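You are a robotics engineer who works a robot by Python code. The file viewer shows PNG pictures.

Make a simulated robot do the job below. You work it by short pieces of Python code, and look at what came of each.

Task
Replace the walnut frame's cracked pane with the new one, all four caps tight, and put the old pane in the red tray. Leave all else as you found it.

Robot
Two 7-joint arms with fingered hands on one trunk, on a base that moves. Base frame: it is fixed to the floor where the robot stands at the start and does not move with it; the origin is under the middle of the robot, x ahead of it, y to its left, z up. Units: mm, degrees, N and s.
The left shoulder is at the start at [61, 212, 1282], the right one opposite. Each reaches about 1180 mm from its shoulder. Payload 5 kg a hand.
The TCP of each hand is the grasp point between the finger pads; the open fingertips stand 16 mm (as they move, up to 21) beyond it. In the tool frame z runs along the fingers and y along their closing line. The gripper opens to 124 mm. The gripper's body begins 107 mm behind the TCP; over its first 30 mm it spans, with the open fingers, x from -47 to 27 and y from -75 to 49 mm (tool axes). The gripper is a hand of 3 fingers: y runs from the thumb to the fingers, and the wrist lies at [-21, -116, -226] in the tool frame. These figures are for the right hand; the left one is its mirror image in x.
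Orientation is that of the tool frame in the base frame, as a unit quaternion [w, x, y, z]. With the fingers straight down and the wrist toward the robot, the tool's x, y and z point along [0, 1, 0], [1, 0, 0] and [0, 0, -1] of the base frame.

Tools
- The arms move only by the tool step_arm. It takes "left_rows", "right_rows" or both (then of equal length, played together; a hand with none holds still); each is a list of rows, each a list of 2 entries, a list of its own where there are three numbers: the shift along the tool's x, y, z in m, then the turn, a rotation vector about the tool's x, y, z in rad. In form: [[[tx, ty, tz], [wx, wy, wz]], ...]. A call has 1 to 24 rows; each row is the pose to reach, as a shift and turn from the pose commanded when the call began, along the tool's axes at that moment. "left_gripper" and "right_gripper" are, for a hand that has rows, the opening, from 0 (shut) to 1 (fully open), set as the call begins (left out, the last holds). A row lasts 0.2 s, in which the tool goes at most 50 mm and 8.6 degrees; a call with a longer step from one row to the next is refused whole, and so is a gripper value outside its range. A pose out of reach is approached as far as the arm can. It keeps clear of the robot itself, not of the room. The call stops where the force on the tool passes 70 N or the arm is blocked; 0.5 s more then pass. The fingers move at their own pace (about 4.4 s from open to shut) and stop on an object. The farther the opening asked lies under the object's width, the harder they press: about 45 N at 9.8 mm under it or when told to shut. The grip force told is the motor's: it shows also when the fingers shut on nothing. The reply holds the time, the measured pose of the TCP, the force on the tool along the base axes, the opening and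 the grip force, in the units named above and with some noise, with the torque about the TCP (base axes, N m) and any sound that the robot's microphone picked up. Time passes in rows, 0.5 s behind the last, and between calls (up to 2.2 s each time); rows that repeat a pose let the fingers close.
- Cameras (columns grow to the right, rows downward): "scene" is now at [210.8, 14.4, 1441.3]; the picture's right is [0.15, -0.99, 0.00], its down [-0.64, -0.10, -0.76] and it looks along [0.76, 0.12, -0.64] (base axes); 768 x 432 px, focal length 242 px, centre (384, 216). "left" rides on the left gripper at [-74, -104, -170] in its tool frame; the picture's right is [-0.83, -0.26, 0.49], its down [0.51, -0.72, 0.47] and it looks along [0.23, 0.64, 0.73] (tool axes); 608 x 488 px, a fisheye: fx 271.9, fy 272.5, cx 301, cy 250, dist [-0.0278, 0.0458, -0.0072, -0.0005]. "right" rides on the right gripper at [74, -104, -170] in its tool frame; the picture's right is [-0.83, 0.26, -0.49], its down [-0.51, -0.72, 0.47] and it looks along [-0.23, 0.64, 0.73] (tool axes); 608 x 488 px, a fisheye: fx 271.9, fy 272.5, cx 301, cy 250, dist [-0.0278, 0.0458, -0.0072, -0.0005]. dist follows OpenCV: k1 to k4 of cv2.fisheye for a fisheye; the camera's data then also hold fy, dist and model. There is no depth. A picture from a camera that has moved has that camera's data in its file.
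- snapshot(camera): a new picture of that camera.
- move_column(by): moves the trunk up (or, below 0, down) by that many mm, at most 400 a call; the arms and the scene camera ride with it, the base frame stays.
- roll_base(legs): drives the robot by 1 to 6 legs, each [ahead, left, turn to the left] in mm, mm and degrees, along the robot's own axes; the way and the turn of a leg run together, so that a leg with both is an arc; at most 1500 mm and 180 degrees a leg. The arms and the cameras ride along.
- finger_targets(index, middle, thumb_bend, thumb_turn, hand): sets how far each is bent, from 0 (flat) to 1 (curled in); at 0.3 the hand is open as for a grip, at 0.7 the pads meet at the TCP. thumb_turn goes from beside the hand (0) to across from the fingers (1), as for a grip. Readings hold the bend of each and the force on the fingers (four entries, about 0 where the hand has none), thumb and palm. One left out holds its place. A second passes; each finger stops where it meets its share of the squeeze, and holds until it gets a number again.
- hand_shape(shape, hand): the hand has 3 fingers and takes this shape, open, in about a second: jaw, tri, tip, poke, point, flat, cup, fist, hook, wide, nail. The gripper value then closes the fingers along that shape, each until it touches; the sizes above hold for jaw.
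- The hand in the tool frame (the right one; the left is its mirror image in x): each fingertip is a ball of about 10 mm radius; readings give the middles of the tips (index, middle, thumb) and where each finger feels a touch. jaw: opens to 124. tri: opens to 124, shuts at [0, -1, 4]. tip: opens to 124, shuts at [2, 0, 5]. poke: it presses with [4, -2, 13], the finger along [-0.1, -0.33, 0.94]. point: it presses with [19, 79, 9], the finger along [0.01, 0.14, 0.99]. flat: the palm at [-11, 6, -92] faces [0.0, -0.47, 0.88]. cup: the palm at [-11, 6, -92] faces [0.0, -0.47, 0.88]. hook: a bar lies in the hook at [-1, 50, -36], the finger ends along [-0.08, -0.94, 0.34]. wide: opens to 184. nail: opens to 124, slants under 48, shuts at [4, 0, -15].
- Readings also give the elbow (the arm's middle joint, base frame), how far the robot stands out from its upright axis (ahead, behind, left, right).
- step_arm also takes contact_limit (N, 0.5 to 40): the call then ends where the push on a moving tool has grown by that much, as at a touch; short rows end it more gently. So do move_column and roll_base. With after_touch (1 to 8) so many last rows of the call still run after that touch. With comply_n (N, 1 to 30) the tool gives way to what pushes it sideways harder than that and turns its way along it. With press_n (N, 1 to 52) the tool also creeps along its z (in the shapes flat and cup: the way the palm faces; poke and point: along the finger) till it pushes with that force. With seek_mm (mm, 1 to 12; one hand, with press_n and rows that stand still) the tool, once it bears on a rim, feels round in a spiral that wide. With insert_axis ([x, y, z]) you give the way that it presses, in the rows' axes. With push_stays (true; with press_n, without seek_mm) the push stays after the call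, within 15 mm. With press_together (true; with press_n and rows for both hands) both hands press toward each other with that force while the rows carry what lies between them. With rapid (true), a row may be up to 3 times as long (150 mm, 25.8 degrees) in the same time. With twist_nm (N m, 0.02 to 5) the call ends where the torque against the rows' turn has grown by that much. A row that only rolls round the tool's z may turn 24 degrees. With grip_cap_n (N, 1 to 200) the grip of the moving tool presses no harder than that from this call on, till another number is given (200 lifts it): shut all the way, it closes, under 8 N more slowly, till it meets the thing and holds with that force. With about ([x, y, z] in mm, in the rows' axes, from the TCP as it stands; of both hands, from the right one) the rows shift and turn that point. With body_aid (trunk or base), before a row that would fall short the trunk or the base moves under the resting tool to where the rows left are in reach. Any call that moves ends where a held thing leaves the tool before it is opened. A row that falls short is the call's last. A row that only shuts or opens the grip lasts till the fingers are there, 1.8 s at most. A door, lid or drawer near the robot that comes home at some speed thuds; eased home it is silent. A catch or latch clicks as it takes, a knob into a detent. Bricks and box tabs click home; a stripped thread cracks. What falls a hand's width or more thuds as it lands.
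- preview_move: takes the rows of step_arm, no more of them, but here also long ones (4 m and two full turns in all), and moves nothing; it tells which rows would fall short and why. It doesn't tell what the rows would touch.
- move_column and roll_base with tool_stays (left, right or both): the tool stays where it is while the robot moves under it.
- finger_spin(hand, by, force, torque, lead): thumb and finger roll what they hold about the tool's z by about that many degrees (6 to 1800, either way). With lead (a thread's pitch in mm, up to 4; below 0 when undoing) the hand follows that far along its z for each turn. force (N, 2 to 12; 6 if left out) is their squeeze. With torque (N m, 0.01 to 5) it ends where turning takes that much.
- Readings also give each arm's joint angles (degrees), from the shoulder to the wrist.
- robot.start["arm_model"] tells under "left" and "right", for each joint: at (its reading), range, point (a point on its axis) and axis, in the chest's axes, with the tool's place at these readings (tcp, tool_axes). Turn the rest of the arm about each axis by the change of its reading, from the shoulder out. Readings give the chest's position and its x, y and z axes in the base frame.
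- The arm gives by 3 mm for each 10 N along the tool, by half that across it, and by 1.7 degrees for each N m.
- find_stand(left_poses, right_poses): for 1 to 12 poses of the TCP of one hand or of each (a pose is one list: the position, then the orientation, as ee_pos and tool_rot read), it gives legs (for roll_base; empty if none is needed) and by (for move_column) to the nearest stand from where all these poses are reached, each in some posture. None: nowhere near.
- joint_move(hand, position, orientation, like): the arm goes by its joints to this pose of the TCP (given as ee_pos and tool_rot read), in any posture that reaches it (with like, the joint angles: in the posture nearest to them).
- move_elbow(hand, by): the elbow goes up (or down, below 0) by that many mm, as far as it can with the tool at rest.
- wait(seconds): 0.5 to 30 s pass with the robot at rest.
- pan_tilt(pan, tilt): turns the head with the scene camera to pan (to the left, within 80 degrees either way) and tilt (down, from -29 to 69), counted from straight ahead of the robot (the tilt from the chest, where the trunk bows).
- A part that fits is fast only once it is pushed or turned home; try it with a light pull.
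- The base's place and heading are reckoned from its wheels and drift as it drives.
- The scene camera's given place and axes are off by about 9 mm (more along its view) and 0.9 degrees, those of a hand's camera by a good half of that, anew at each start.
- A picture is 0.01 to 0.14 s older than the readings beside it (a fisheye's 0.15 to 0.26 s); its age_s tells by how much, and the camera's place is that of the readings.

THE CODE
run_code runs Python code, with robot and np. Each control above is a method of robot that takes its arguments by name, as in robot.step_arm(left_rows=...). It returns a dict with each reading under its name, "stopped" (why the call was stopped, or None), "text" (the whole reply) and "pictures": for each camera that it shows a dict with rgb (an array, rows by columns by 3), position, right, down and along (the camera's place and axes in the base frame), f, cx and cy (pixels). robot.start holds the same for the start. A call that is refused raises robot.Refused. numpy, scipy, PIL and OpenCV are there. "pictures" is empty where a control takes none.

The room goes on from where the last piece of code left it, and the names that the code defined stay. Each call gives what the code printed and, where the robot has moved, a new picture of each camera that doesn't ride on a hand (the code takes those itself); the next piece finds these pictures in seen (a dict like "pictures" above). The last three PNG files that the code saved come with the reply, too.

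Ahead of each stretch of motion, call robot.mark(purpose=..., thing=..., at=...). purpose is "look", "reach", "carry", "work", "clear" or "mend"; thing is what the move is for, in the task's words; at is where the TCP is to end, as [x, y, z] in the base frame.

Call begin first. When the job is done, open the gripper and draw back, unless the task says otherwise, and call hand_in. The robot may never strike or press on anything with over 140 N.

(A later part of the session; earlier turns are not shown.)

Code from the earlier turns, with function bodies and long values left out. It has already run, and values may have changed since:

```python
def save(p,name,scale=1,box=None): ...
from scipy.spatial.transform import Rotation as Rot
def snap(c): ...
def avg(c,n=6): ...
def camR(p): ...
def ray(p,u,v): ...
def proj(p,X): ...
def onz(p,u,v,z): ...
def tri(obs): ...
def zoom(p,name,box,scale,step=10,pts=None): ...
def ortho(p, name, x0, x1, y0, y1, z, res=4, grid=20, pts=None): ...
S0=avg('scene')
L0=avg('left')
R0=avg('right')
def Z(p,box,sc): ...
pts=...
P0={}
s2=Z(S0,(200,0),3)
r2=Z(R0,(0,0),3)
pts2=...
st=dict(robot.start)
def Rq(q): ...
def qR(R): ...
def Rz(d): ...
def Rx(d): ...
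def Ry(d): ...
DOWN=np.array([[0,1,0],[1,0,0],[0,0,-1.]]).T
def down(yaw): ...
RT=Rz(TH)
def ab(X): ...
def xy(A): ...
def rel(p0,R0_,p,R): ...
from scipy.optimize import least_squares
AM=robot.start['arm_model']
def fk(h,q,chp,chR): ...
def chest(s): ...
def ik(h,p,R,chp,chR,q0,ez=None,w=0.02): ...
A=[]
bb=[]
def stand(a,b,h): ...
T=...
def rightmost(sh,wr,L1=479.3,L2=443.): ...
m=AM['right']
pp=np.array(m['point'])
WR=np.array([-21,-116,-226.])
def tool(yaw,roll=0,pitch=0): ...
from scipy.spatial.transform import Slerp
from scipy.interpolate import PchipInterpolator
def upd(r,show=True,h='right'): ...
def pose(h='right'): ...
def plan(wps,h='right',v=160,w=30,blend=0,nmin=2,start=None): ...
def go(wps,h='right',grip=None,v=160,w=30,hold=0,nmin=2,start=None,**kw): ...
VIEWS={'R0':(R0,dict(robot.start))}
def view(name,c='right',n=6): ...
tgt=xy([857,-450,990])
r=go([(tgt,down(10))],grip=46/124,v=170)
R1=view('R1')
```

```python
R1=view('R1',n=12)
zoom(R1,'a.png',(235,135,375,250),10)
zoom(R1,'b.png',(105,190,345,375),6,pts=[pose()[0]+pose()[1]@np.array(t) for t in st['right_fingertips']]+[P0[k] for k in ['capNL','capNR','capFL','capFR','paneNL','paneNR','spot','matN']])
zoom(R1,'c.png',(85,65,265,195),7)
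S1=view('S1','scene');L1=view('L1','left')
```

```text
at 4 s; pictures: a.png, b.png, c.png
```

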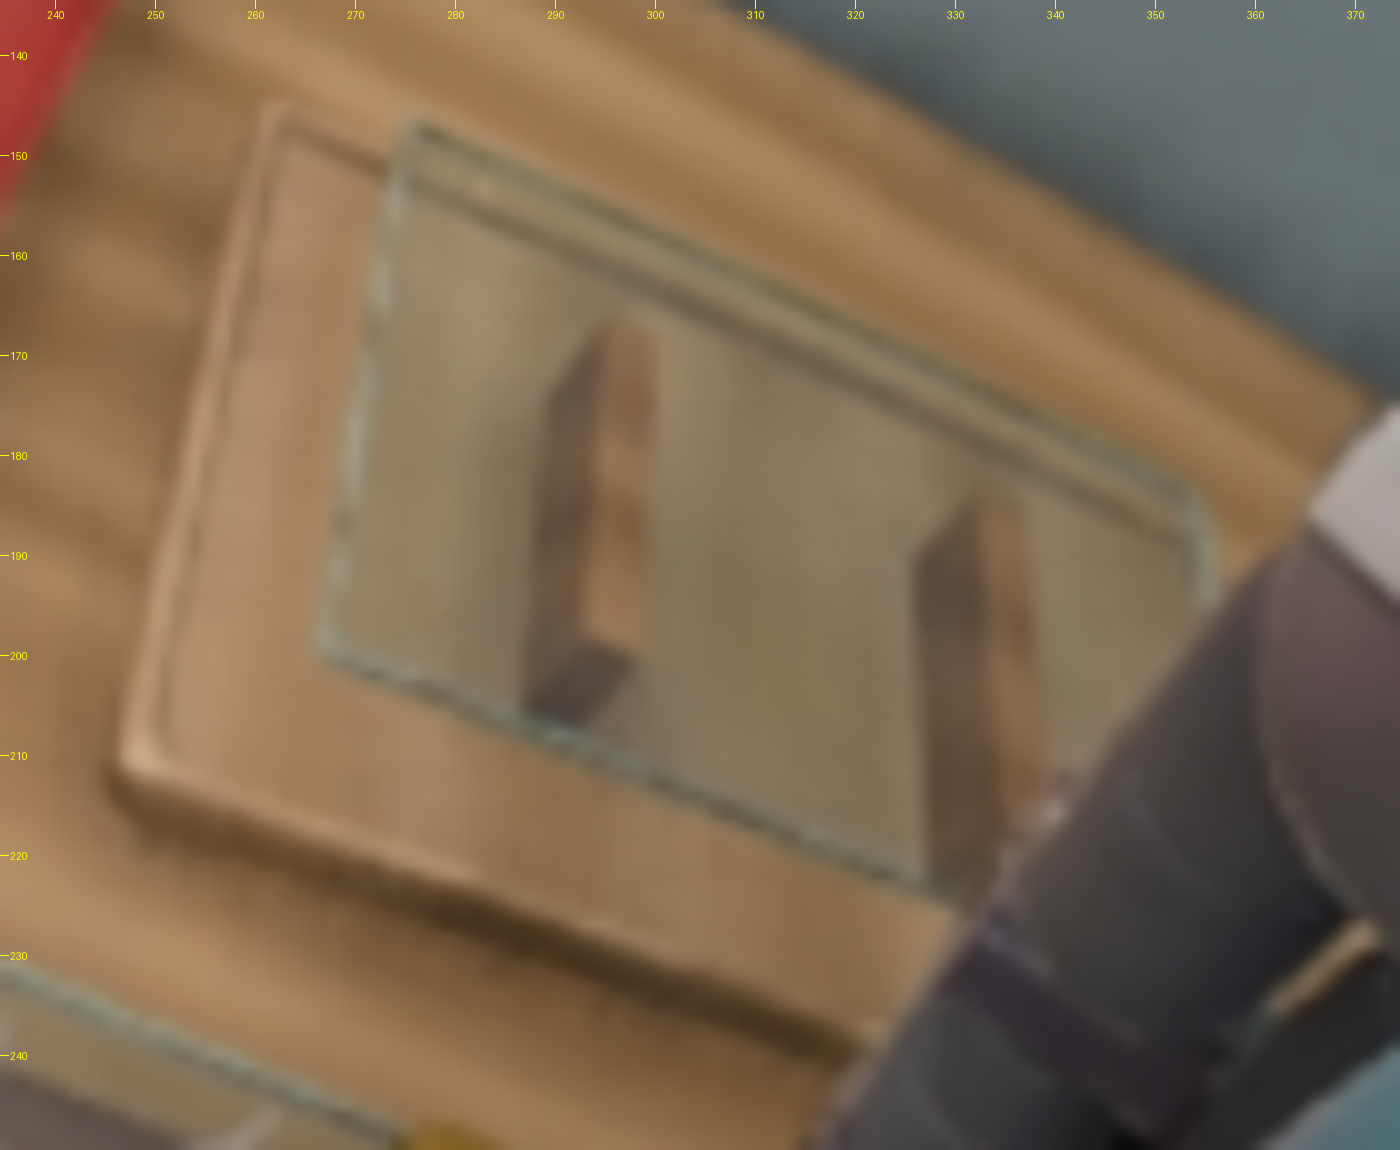

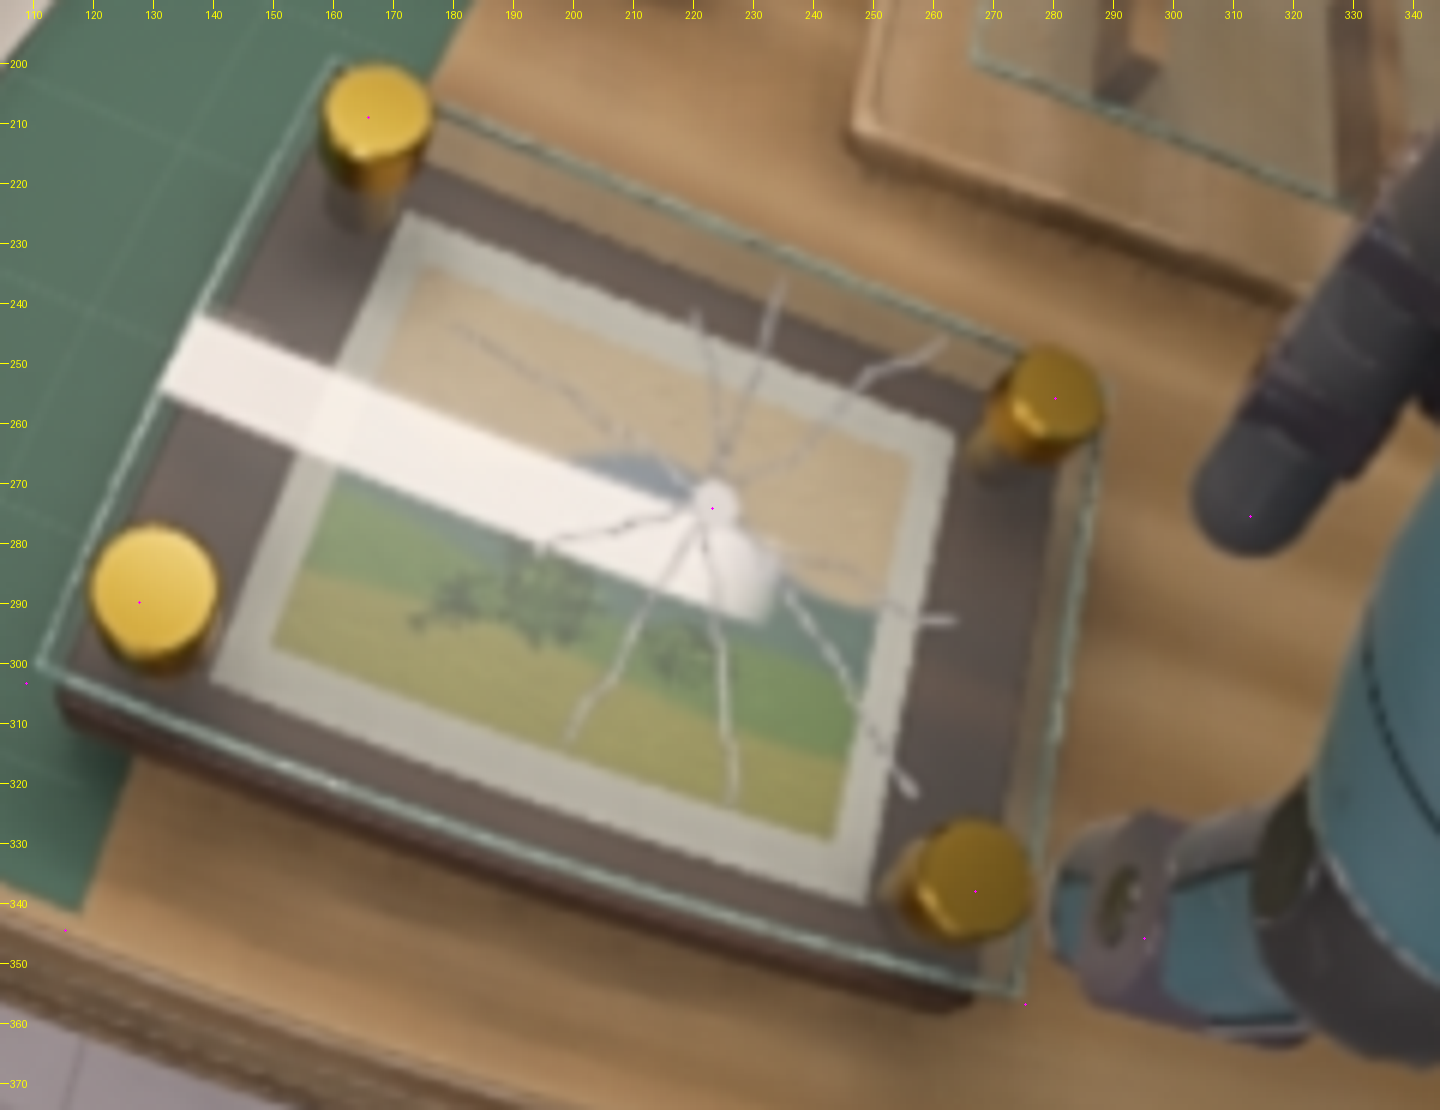

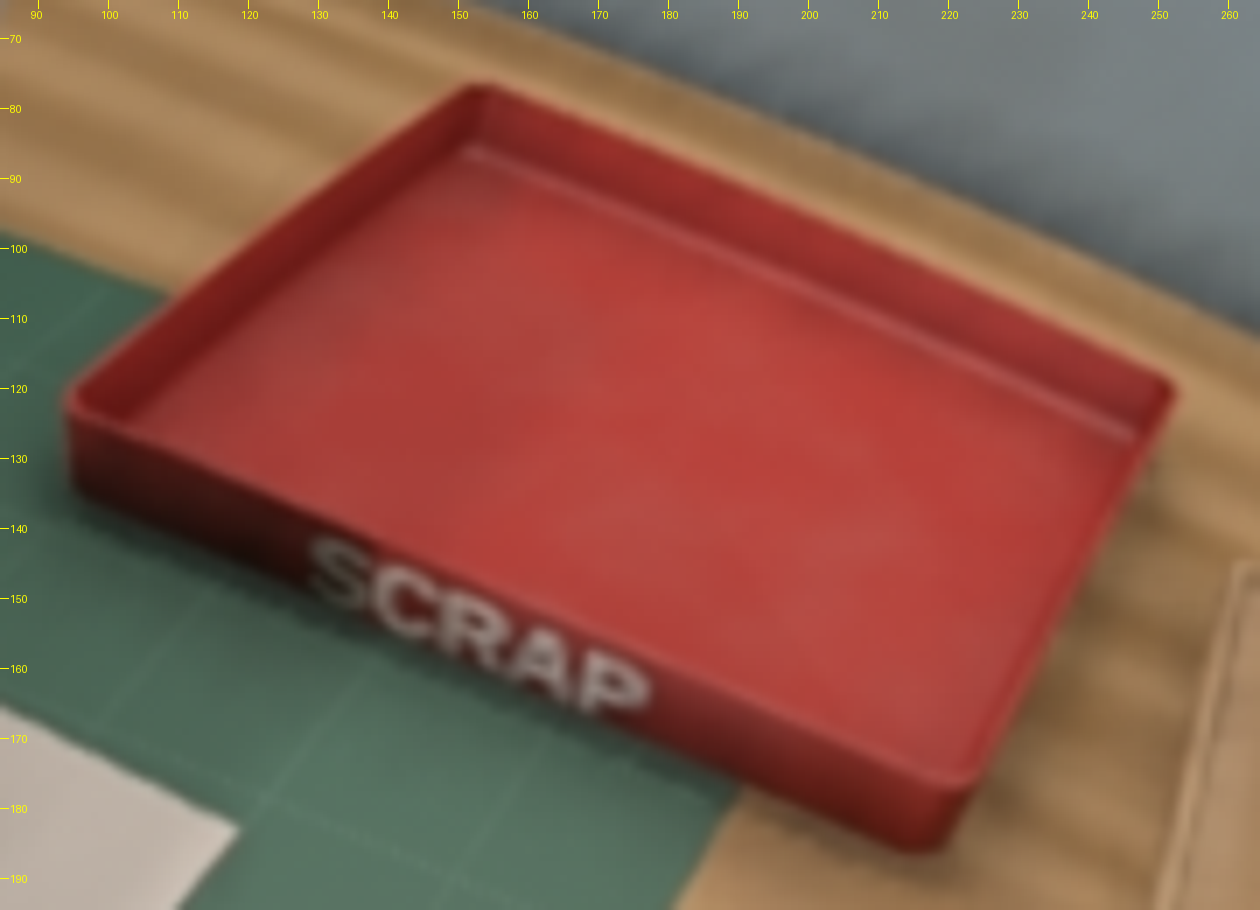

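```python
robot.mark(purpose='reach',thing='near right cap of the walnut frame',at=list(map(float,pose()[0])))
r=upd(robot.roll_base(legs=[[90,50,30.4],[247,-26,0]],tool_stays='both'))
print(r['text'])
r=upd(robot.pan_tilt(pan=-48,tilt=42),False)
print(ab([*st['robot x, y, heading'][:2],0]))
R2=view('R2');L2=view('L2','left');S2=view('S2','scene')
save(R2,'r.png',2);save(L2,'l.png',2)
```

```text
stopped: None | t 13.9 | ab [ 851.7 -454.3  987.8] ypr [9.7 0.1 0.1] F [-1.1, 0.0, 0.5] T [-0.01, 0.0, 0.0] w 46.6 g 0.1 ff [0.0, 0.1, 0.1, 0.1, 0.0, 0.1]
   tips [[1.1, 32.2, 5.5], [-12.8, -4.0, -56.8], [-0.6, -34.1, 2.7]] q [54.7, 120.4, -62.1, 133.0, -133.3, 32.0, -105.5] elbow [ 399. -587. 1475.]
t: 13.9
left_ee_pos: [707.0, 312.9, 983.8]
left_tool_rot: [-0.002, 0.708, 0.706, 0.001]
left_contact_force: [0.1, -0.4, 0.1]
left_torque: [0.0, 0.0, 0.04]
left_gripper_width: 123.7
left_grasp_force: 0.1
left_shape: jaw
left_bend: [0.3, 0.3, 0.3, 0.97]
left_finger forces: [0.0, 0.0, 0.0, 0.0, 0.1, 0.1]
left_fingertips: [[-9.3, 70.4, 4.1], [15.5, 70.9, 5.0], [0.3, -71.5, 2.4]]
left_joint angles: [53.9, 13.3, -52.4, 143.1, 18.2, -115.4, 39.1]
left_elbow: [425.0, 587.9, 886.6]
right_ee_pos: [958.6, -113.9, 987.8]
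right_tool_rot: [-0.001, 0.645, 0.764, 0.0]
right_contact_force: [-1.1, 0.0, 0.5]
right_torque: [-0.01, 0.0, 0.0]
right_gripper_width: 46.6
right_grasp_force: 0.1
right_shape: tip
right_bend: [0.54, 0.93, 0.55, 1.0]
right_finger forces: [0.0, 0.1, 0.1, 0.1, 0.0, 0.1]
right_fingertips: [[1.1, 32.2, 5.5], [-12.8, -4.0, -56.8], [-0.6, -34.1, 2.7]]
right_joint angles: [54.7, 120.4, -62.1, 133.0, -133.3, 32.0, -105.5]
right_elbow: [584.7, -402.5, 1474.7]
trunk travel left (down, up): [-473.0, 91.0]
robot x, y, heading: [294.8, 172.5, 29.9]
stands out: [523.0, 260.0, 391.0, 724.0]
chest position: [333.2, 193.1, 1290.1]
chest axes: [[0.7946, 0.4621, -0.3939], [-0.5028, 0.8644, -0.0001], [0.3405, 0.1981, 0.9192]]
head pan, tilt: [8.7, 40.1]
[337.42  53.59   0.  ]
at 16 s; pictures: scene, r.png, l.png
```

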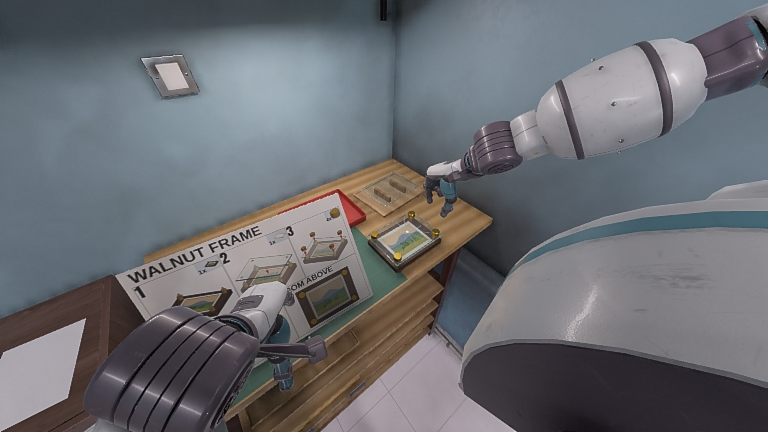

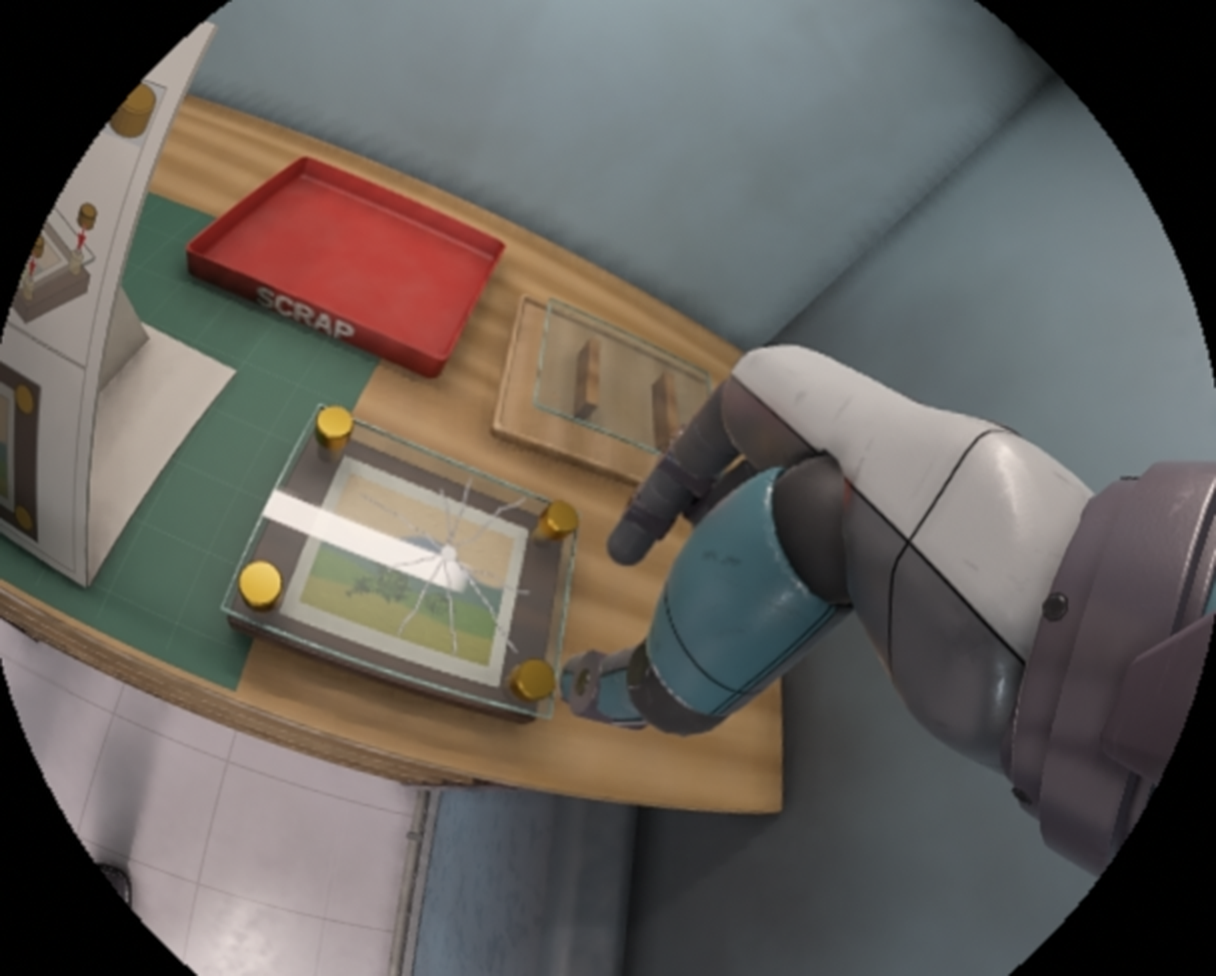

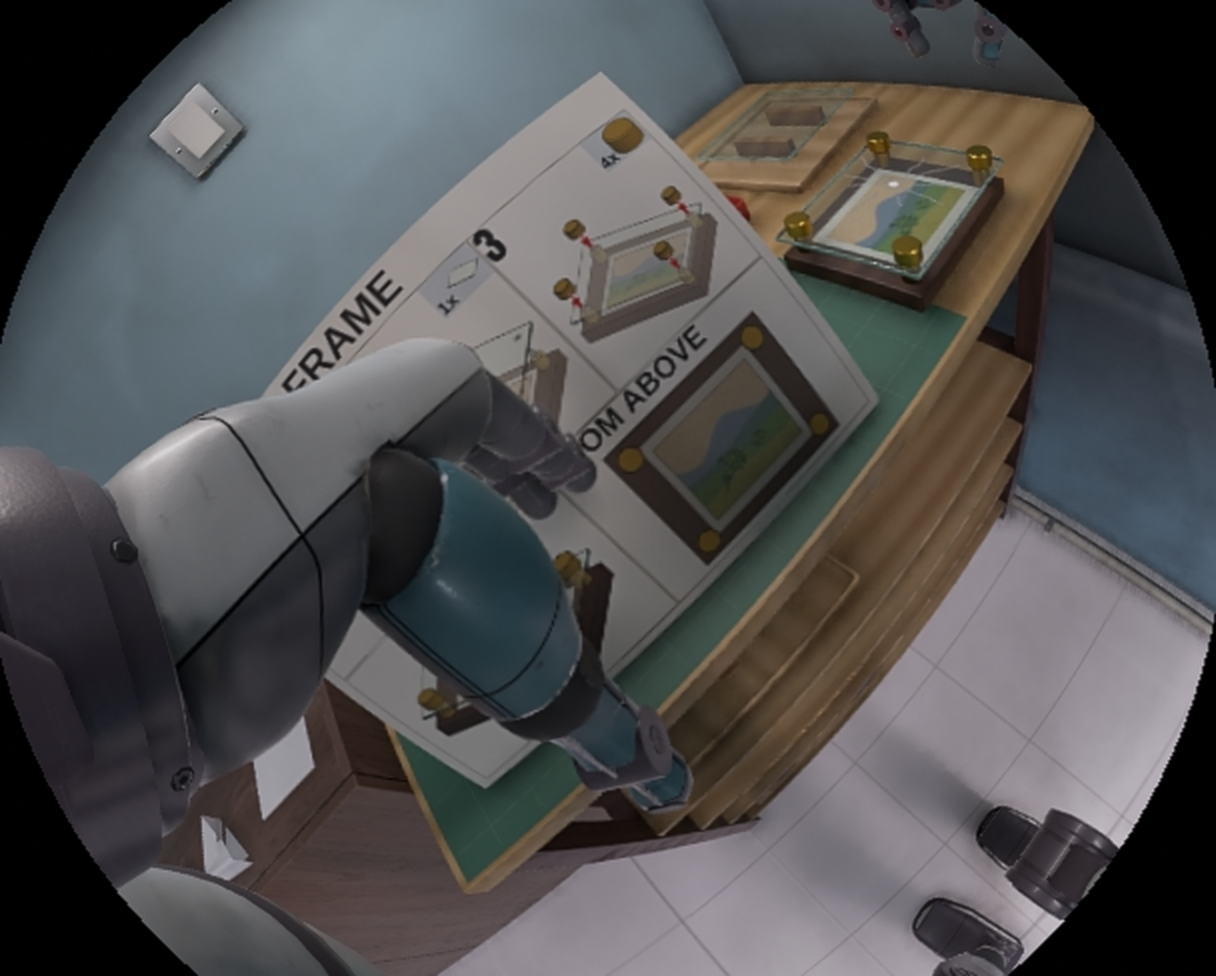

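```python
zoom(S2,'a.png',(110,190,380,340),6)
zoom(S2,'b.png',(340,155,470,280),10)
zoom(R2,'c.png',(105,190,345,375),6)
```

```text
at 16 s; pictures: a.png, b.png, c.png
```

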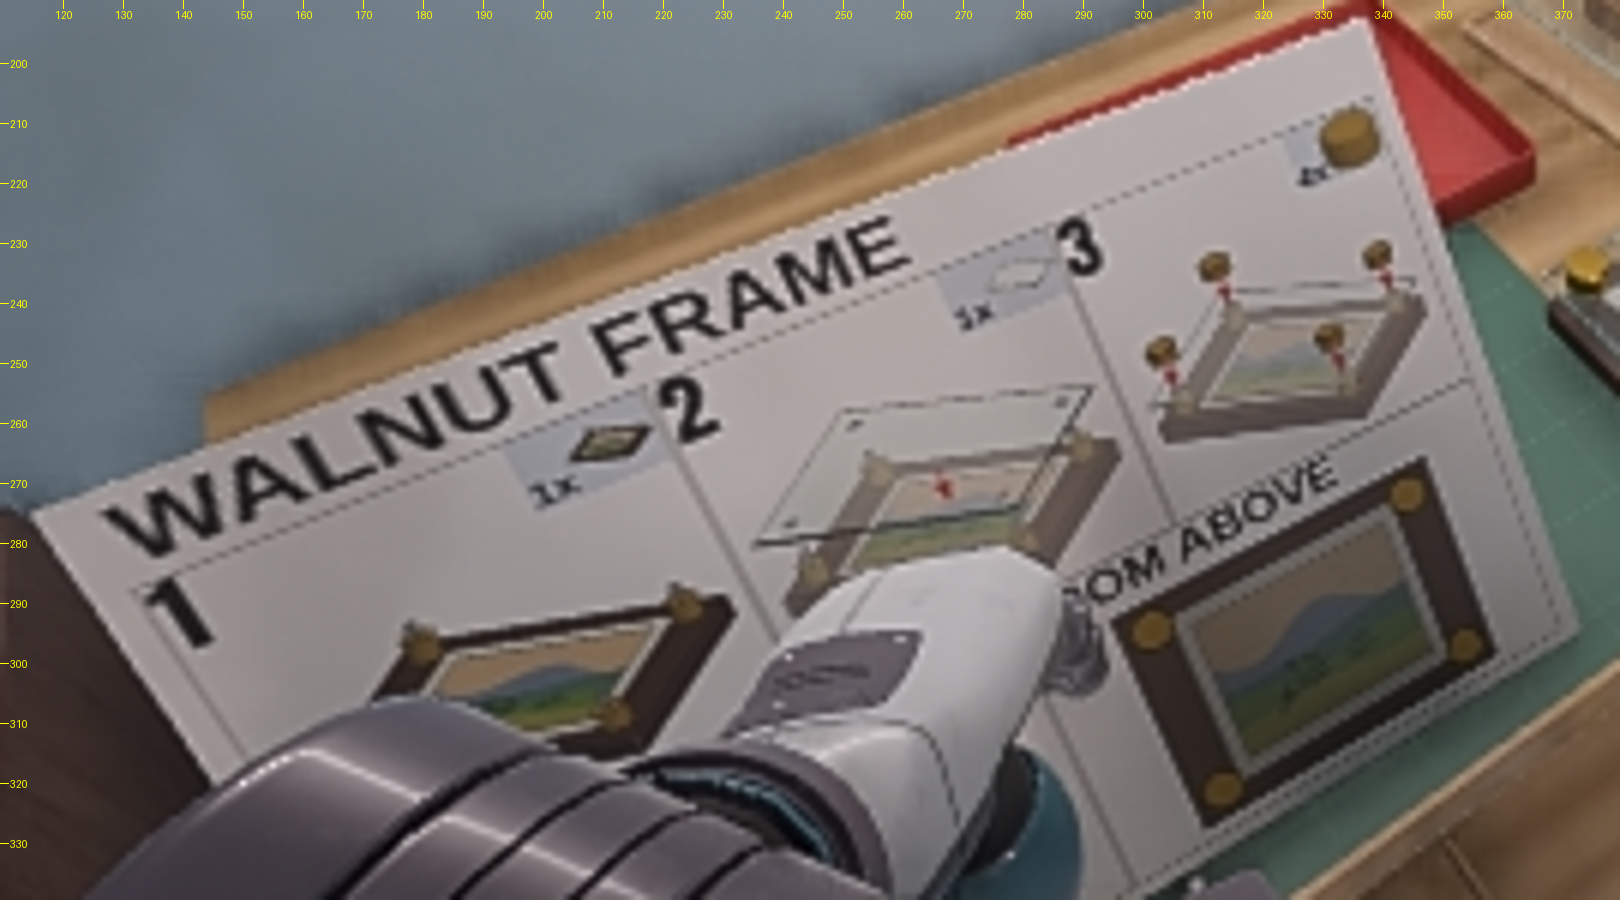

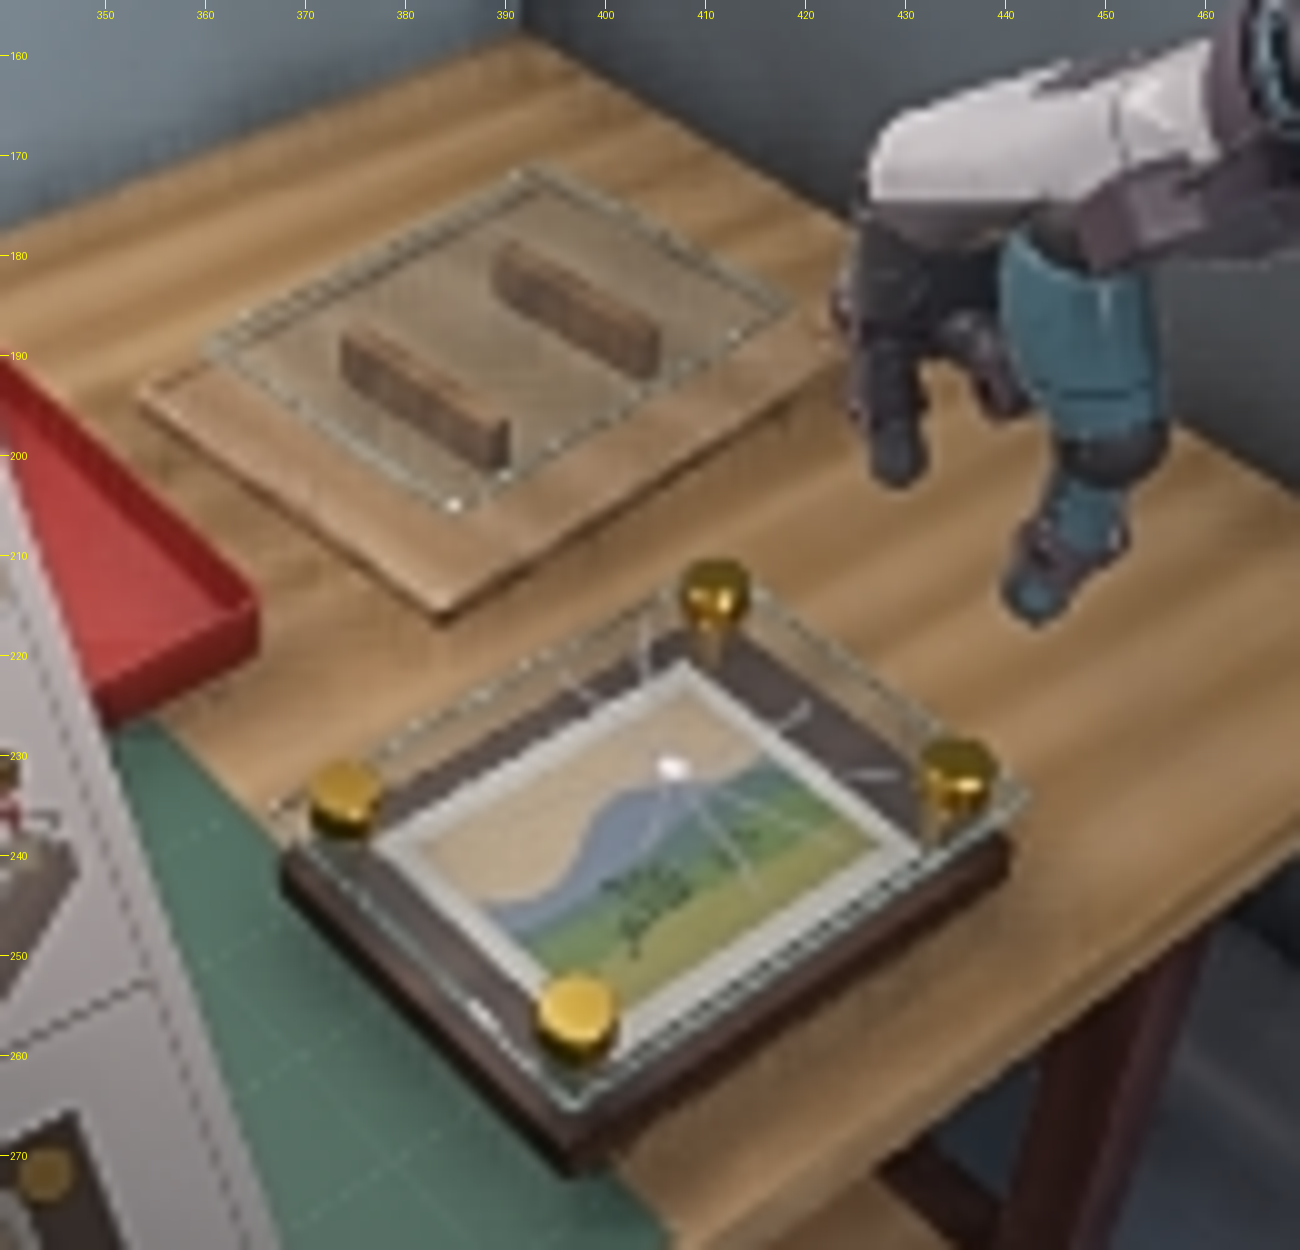

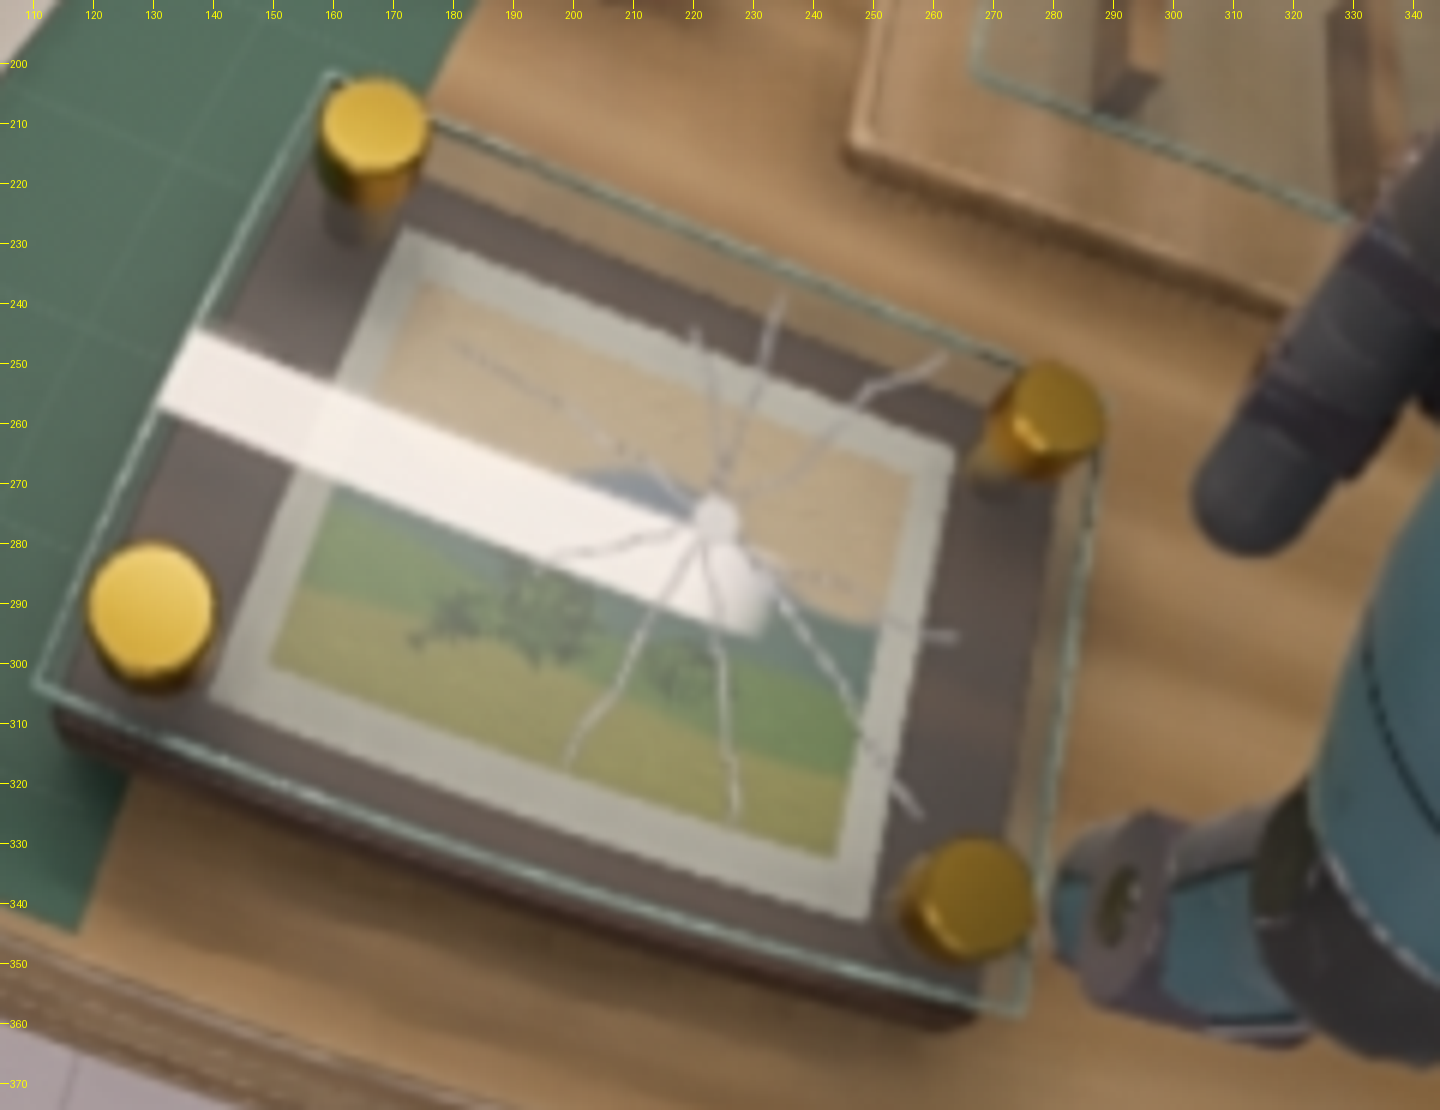

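```python
VIEWS['L0']=(L0,dict(robot.start));VIEWS['S0']=(S0,dict(robot.start))
PRE={'R0','L0','S0','R1','L1','S1'}
OBS=[]  # (view,name,u,v,sigma)
nm={id(S0):'S0',id(L0):'L0',id(R0):'R0'}
for d in (pts,pts2):
    for k,o in d.items():
        if k in('legR','legL','boardNL','trayNR','trayFR','tabNR'): continue
        for p,u,v in o: OBS.append((nm[id(p)],k,u,v,0.5))
def add(vn,box,sc,d,sig=0.4):
    global OBS
    OBS=[o for o in OBS if not(o[0]==vn and o[1] in d)]
    for k,(x,y) in d.items(): OBS.append((vn,k,box[0]+x/sc-.5,box[1]+y/sc-.5,sig))
add('R1',(105,190),6,dict(capNL=(153,589),capNR=(975,877),capFL=(379,109),capFR=(1056,391),paneNL=(40,663),paneNR=(1019,991),paneFL=(336,59),spot=(715,502),matN=(79,914),pFL=(406,209),pFR=(955,433),pNR=(866,904),pNL=(210,681),iNL=(271,646),iNR=(834,843)))
add('R2',(105,190),6,dict(capNL=(151,607),capNR=(979,895),capFL=(375,123),capFR=(1057,407),paneNL=(35,683),paneNR=(1022,1010),paneFL=(331,73),spot=(715,518),matN=(76,934),pFL=(404,226),pFR=(955,449),pNR=(867,921),pNL=(208,698),iNL=(268,663),iNR=(835,860)))
add('R1',(235,135),10,dict(newNL=(322,652),newFL=(410,122),newFR=(1194,490)))
add('R0',(100,50),7,dict(pFL=(495,632),pFR=(907,757),iNL=(421,871),iNR=(829,984)))
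add('L0',(335,30),8,dict(pFL=(554,728),pFR=(815,446),iNR=(1172,529)))
add('S0',(365,150),12,dict(pFL=(432,626),pFR=(826,573)))
add('S2',(340,155),10,dict(capNL=(577,1006),capNR=(961,766),capFL=(345,788),capFR=(717,583),paneNL=(572,1108),paneNR=(1030,797),paneFL=(272,803),spot=(672,768),pFL=(373,849),pFR=(684,660),newNL=(457,508),newNR=(795,308),newFL=(203,350),newFR=(535,167),frNLbot=(572,1183),frNRbot=(1011,877),tableFR=(522,30)))
add('S2',(110,190),6,dict(cardTR=(1366,13),cardBR=(1581,629),c1=(1407,494),c2=(1465,646),c3=(1151,630),c4=(1224,790)))
add('R1',(0,0),2,dict(cardTR=(215,25),cardBR=(88,580)),0.8)
add('R2',(0,0),2,dict(cardTR=(215,27),cardBR=(86,586)),0.8)
add('L2',(0,0),2,dict(cardTR=(601,72),cardBR=(880,400),c1=(751,337),c2=(819,424),c3=(630,459),c4=(709,540),spot=(893,184),matN=(966,318)),0.6)
TOBS=[('R1',np.array([1.1,32.2,5.5]),313.2,272.3,2.0)]   # points in the right tool frame
CAL={'R':np.zeros(6),'L':np.zeros(6),'S':np.zeros(6),'d':np.zeros(3)}
def corr(p,c,pre=False,cal=None,dv=None):
    cal=cal or CAL; e=cal[c]+(dv if dv is not None else 0)
    R=camR(p); U,_,Vt=np.linalg.svd(R); R=U@Vt
    pos=np.array(p['position'])+R.T@e[:3]; R=Rot.from_rotvec(np.radians(e[3:])).as_matrix().T@R
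    if pre:
        D=Rz(cal['d'][2]); c0=np.array([990,-20,0.]); pos=D@(pos-c0)+c0+[cal['d'][0],cal['d'][1],0]; R=R@D.T
    q=dict(p); q.update(position=pos,right=R[0],down=R[1],along=R[2]); return q
PT={};DV={}
def ba(verbose=True):
    global CAL,PT,DV
    names=sorted({o[1] for o in OBS if sum(x[1]==o[1] for x in OBS)>1}); vs=sorted({o[0] for o in OBS}|{o[0] for o in TOBS})
    X0=np.array([PT[k] if k in PT else tri([(VIEWS[o[0]][0],o[2],o[3]) for o in OBS if o[1]==k])[0] for k in names])
    by={v:[o for o in OBS if o[0]==v and o[1] in names] for v in vs}
    def un(x): return {'R':x[:6],'L':x[6:12],'S':x[12:18],'d':x[18:21]},x[21:21+6*len(vs)].reshape(-1,6),x[21+6*len(vs):].reshape(-1,3)
    def f(x):
        cal,dv,X=un(x); r=[]
        for i,v in enumerate(vs):
            q=corr(VIEWS[v][0],v[0],v in PRE,cal,dv[i]); o=by[v]
            if o: r.append(((proj(q,X[[names.index(a[1]) for a in o]])-[[a[2],a[3]] for a in o])/np.array([a[4] for a in o])[:,None]).ravel())
            for t in TOBS:
                if t[0]==v:
                    s=VIEWS[v][1]; q2=corr(VIEWS[v][0],v[0],False,cal)
                    r.append((proj(q2,np.array(s['right_ee_pos'])+Rq(s['right_tool_rot'])@t[1])-t[2:4])/t[4])
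        r+=[cal['R']/[3,3,3,.3,.3,.3],cal['L']/[3,3,3,.3,.3,.3],cal['S']/[5,5,8,.5,.5,.5],cal['d']/[10,10,1],(dv/[.4,.4,.4,.08,.08,.08]).ravel()]
        for grp in (['capNL','capNR','capFL','capFR'],['paneNL','paneNR','paneFL'],['pFL','pFR','pNL','pNR','iNL','iNR'],['newNL','newNR','newFL','newFR']):
            z=X[[names.index(g) for g in grp if g in names],2]; r.append((z-z.mean())/.4)
        return np.concatenate(r)
    s=least_squares(f,np.concatenate([CAL['R'],CAL['L'],CAL['S'],CAL['d'],np.zeros(6*len(vs)),X0.ravel()]),loss='soft_l1',f_scale=2)
    CAL,dv,X=un(s.x); PT.update(dict(zip(names,X))); DV=dict(zip(vs,dv))
    sd=np.sqrt(np.diag(np.linalg.inv(s.jac.T@s.jac)))
    if verbose:
        print('rms',np.sqrt(np.mean(s.fun**2)),CAL,'sd',sd[:6])
        for k,e in zip(names,un(sd)[2]): print(k,ab(PT[k]).round(1),e.round(1))
        for i,v in enumerate(vs):
            q=corr(VIEWS[v][0],v[0],v in PRE,CAL,dv[i])
            print(v,dv[i].round(2),[(o[1],(proj(q,PT[o[1]])-o[2:4]).round(1)) for o in by[v] if np.abs(proj(q,PT[o[1]])-o[2:4]).max()>.8])
ba()
```

```text
rms 0.487168192532059 {'R': array([-0.31,  2.22, -2.38, -0.05,  0.19, -0.48]), 'L': array([-1.94,  3.25,  1.24,  0.12, -0.07,  0.84]), 'S': array([ 2.47,  3.21,  2.74,  0.15,  0.06, -0.27]), 'd': array([-4.53, -7.37, -0.33])} sd [1.48 1.41 2.26 0.15 0.17 0.18]
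c1 [ 875.  -142.4  911. ] [2.1 1.6 2.6]
c2 [ 834.5 -138.9  843.7] [2.  1.6 2.9]
c3 [882.9 -29.1 911.4] [2.2 1.9 2.9]
c4 [842.7 -26.2 844.1] [2.1 1.9 3.1]
capFL [ 966.  -307.4  873.1] [2.1 1.6 2.5]
capFR [ 964.3 -471.   873.2] [2.3 1.7 2.5]
capNL [ 851.1 -307.   873.3] [1.8 1.5 2.5]
capNR [ 849.8 -470.6  873.2] [2.  1.6 2.5]
cardBL [849.6 228.  823.5] [3.2 4.7 5.4]
cardBR [ 819.2 -191.5  821.3] [1.8 1.6 2.6]
cardTR [ 970.2 -202.9 1081.6] [2.1 1.6 2.1]
frNLbot [ 834.1 -290.8  819.1] [2.1 1.6 2.8]
frNRbot [ 833.1 -488.8  819.1] [2.4 1.8 2.9]
iNL [ 860.1 -327.4  838.9] [1.9 1.5 2.6]
iNR [ 859.4 -450.9  838.9] [2.  1.6 2.6]
matN [ 798.8 -304.9  816.1] [1.8 1.5 2.6]
newFL [1221.  -426.8  851.4] [3.5 2.1 2.9]
newFR [1239.8 -625.1  851.3] [4.2 2.4 2.9]
newNL [1072.2 -439.3  851.4] [2.8 1.8 2.9]
newNR [1090.1 -638.5  851.2] [3.6 2.3 2.9]
pFL [ 967.3 -318.5  839. ] [2.1 1.6 2.6]
pFR [ 966.7 -460.3  838.8] [2.3 1.7 2.6]
pNL [ 848.7 -318.3  838.9] [1.9 1.5 2.6]
pNR [ 848.2 -460.3  838.9] [2.  1.7 2.6]
paneFL [ 984.1 -290.2  859.5] [2.2 1.7 2.5]
paneNL [ 833.6 -289.2  859.3] [1.8 1.5 2.5]
paneNR [ 832.7 -489.   859.4] [2.  1.7 2.5]
spot [ 915.4 -405.1  860.3] [2.1 1.6 2.7]
switch [1396.9   -5.7 1290.4] [9.1 4.6 3. ]
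tableFR [1394.3 -745.3  815.4] [7.5 3.2 4.4]
L0 [-0.05 -0.12  0.08  0.04 -0.02  0.01] []
L2 [ 0.02  0.18 -0.06 -0.03  0.01  0.03] []
R0 [ 0.   -0.04  0.02  0.03  0.01 -0.05] []
R1 [-0.2   0.14 -0.1  -0.06 -0.04  0.  ] []
R2 [ 0.25 -0.08  0.04  0.03  0.05  0.02] []
S0 [ 0.11 -0.02  0.01  0.    0.04  0.01] []
S2 [-0.09  0.03  0.    0.   -0.04 -0.02] []
at 16 s; pictures: none, as the robot has not moved
```

```python
def cv(name): return corr(VIEWS[name][0],name[0],name in PRE)
def circ(c,r,n=24): return [np.array(c)+[r*np.cos(t),r*np.sin(t),0] for t in np.linspace(0,2*np.pi,n,endpoint=False)]
def tips(): return [pose()[0]+pose()[1]@np.array(t) for t in st['right_fingertips']]
def mark(p,t,at): robot.mark(purpose=p,thing=t,at=[float(x) for x in at])
mark('reach','near right cap of the walnut frame',xy([850,-470.6,876]))
go([(xy([850,-470.6,897]),down(21))],grip=40/124,v=120)
R3=view('R3');L3=view('L3','left');S3=view('S3','scene')
zoom(cv('R3'),'a.png',(60,120,380,360),5,pts=tips()+circ(PT['capNR'],12))
zoom(cv('L3'),'b.png',(380,20,520,160),9,pts=tips())
zoom(cv('S3'),'c.png',(360,190,470,280),10,pts=tips())
```

```text
stopped: None | t 17.0 | ab [ 849.2 -471.   898.7] ypr [21.  -0.   0.3] F [-0.6, 0.0, 0.7] T [-0.01, -0.01, -0.01] w 38.2 g 0.0 ff [0.1, 0.0, 0.1, 0.1, 0.1, 0.0]
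   tips [[0.6, 28.6, 5.1], [-12.8, -4.0, -56.8], [0.3, -29.2, 3.5]] q [53.8, 113.5, -71.5, 125.6, -145.2, 20.8, -109.5] elbow [ 430. -606. 1426.]
   extra {"right joints allow a turn about the tool's z of": [360.0, -120.0]}
at 17 s; pictures: scene, a.png, b.png, c.png
```

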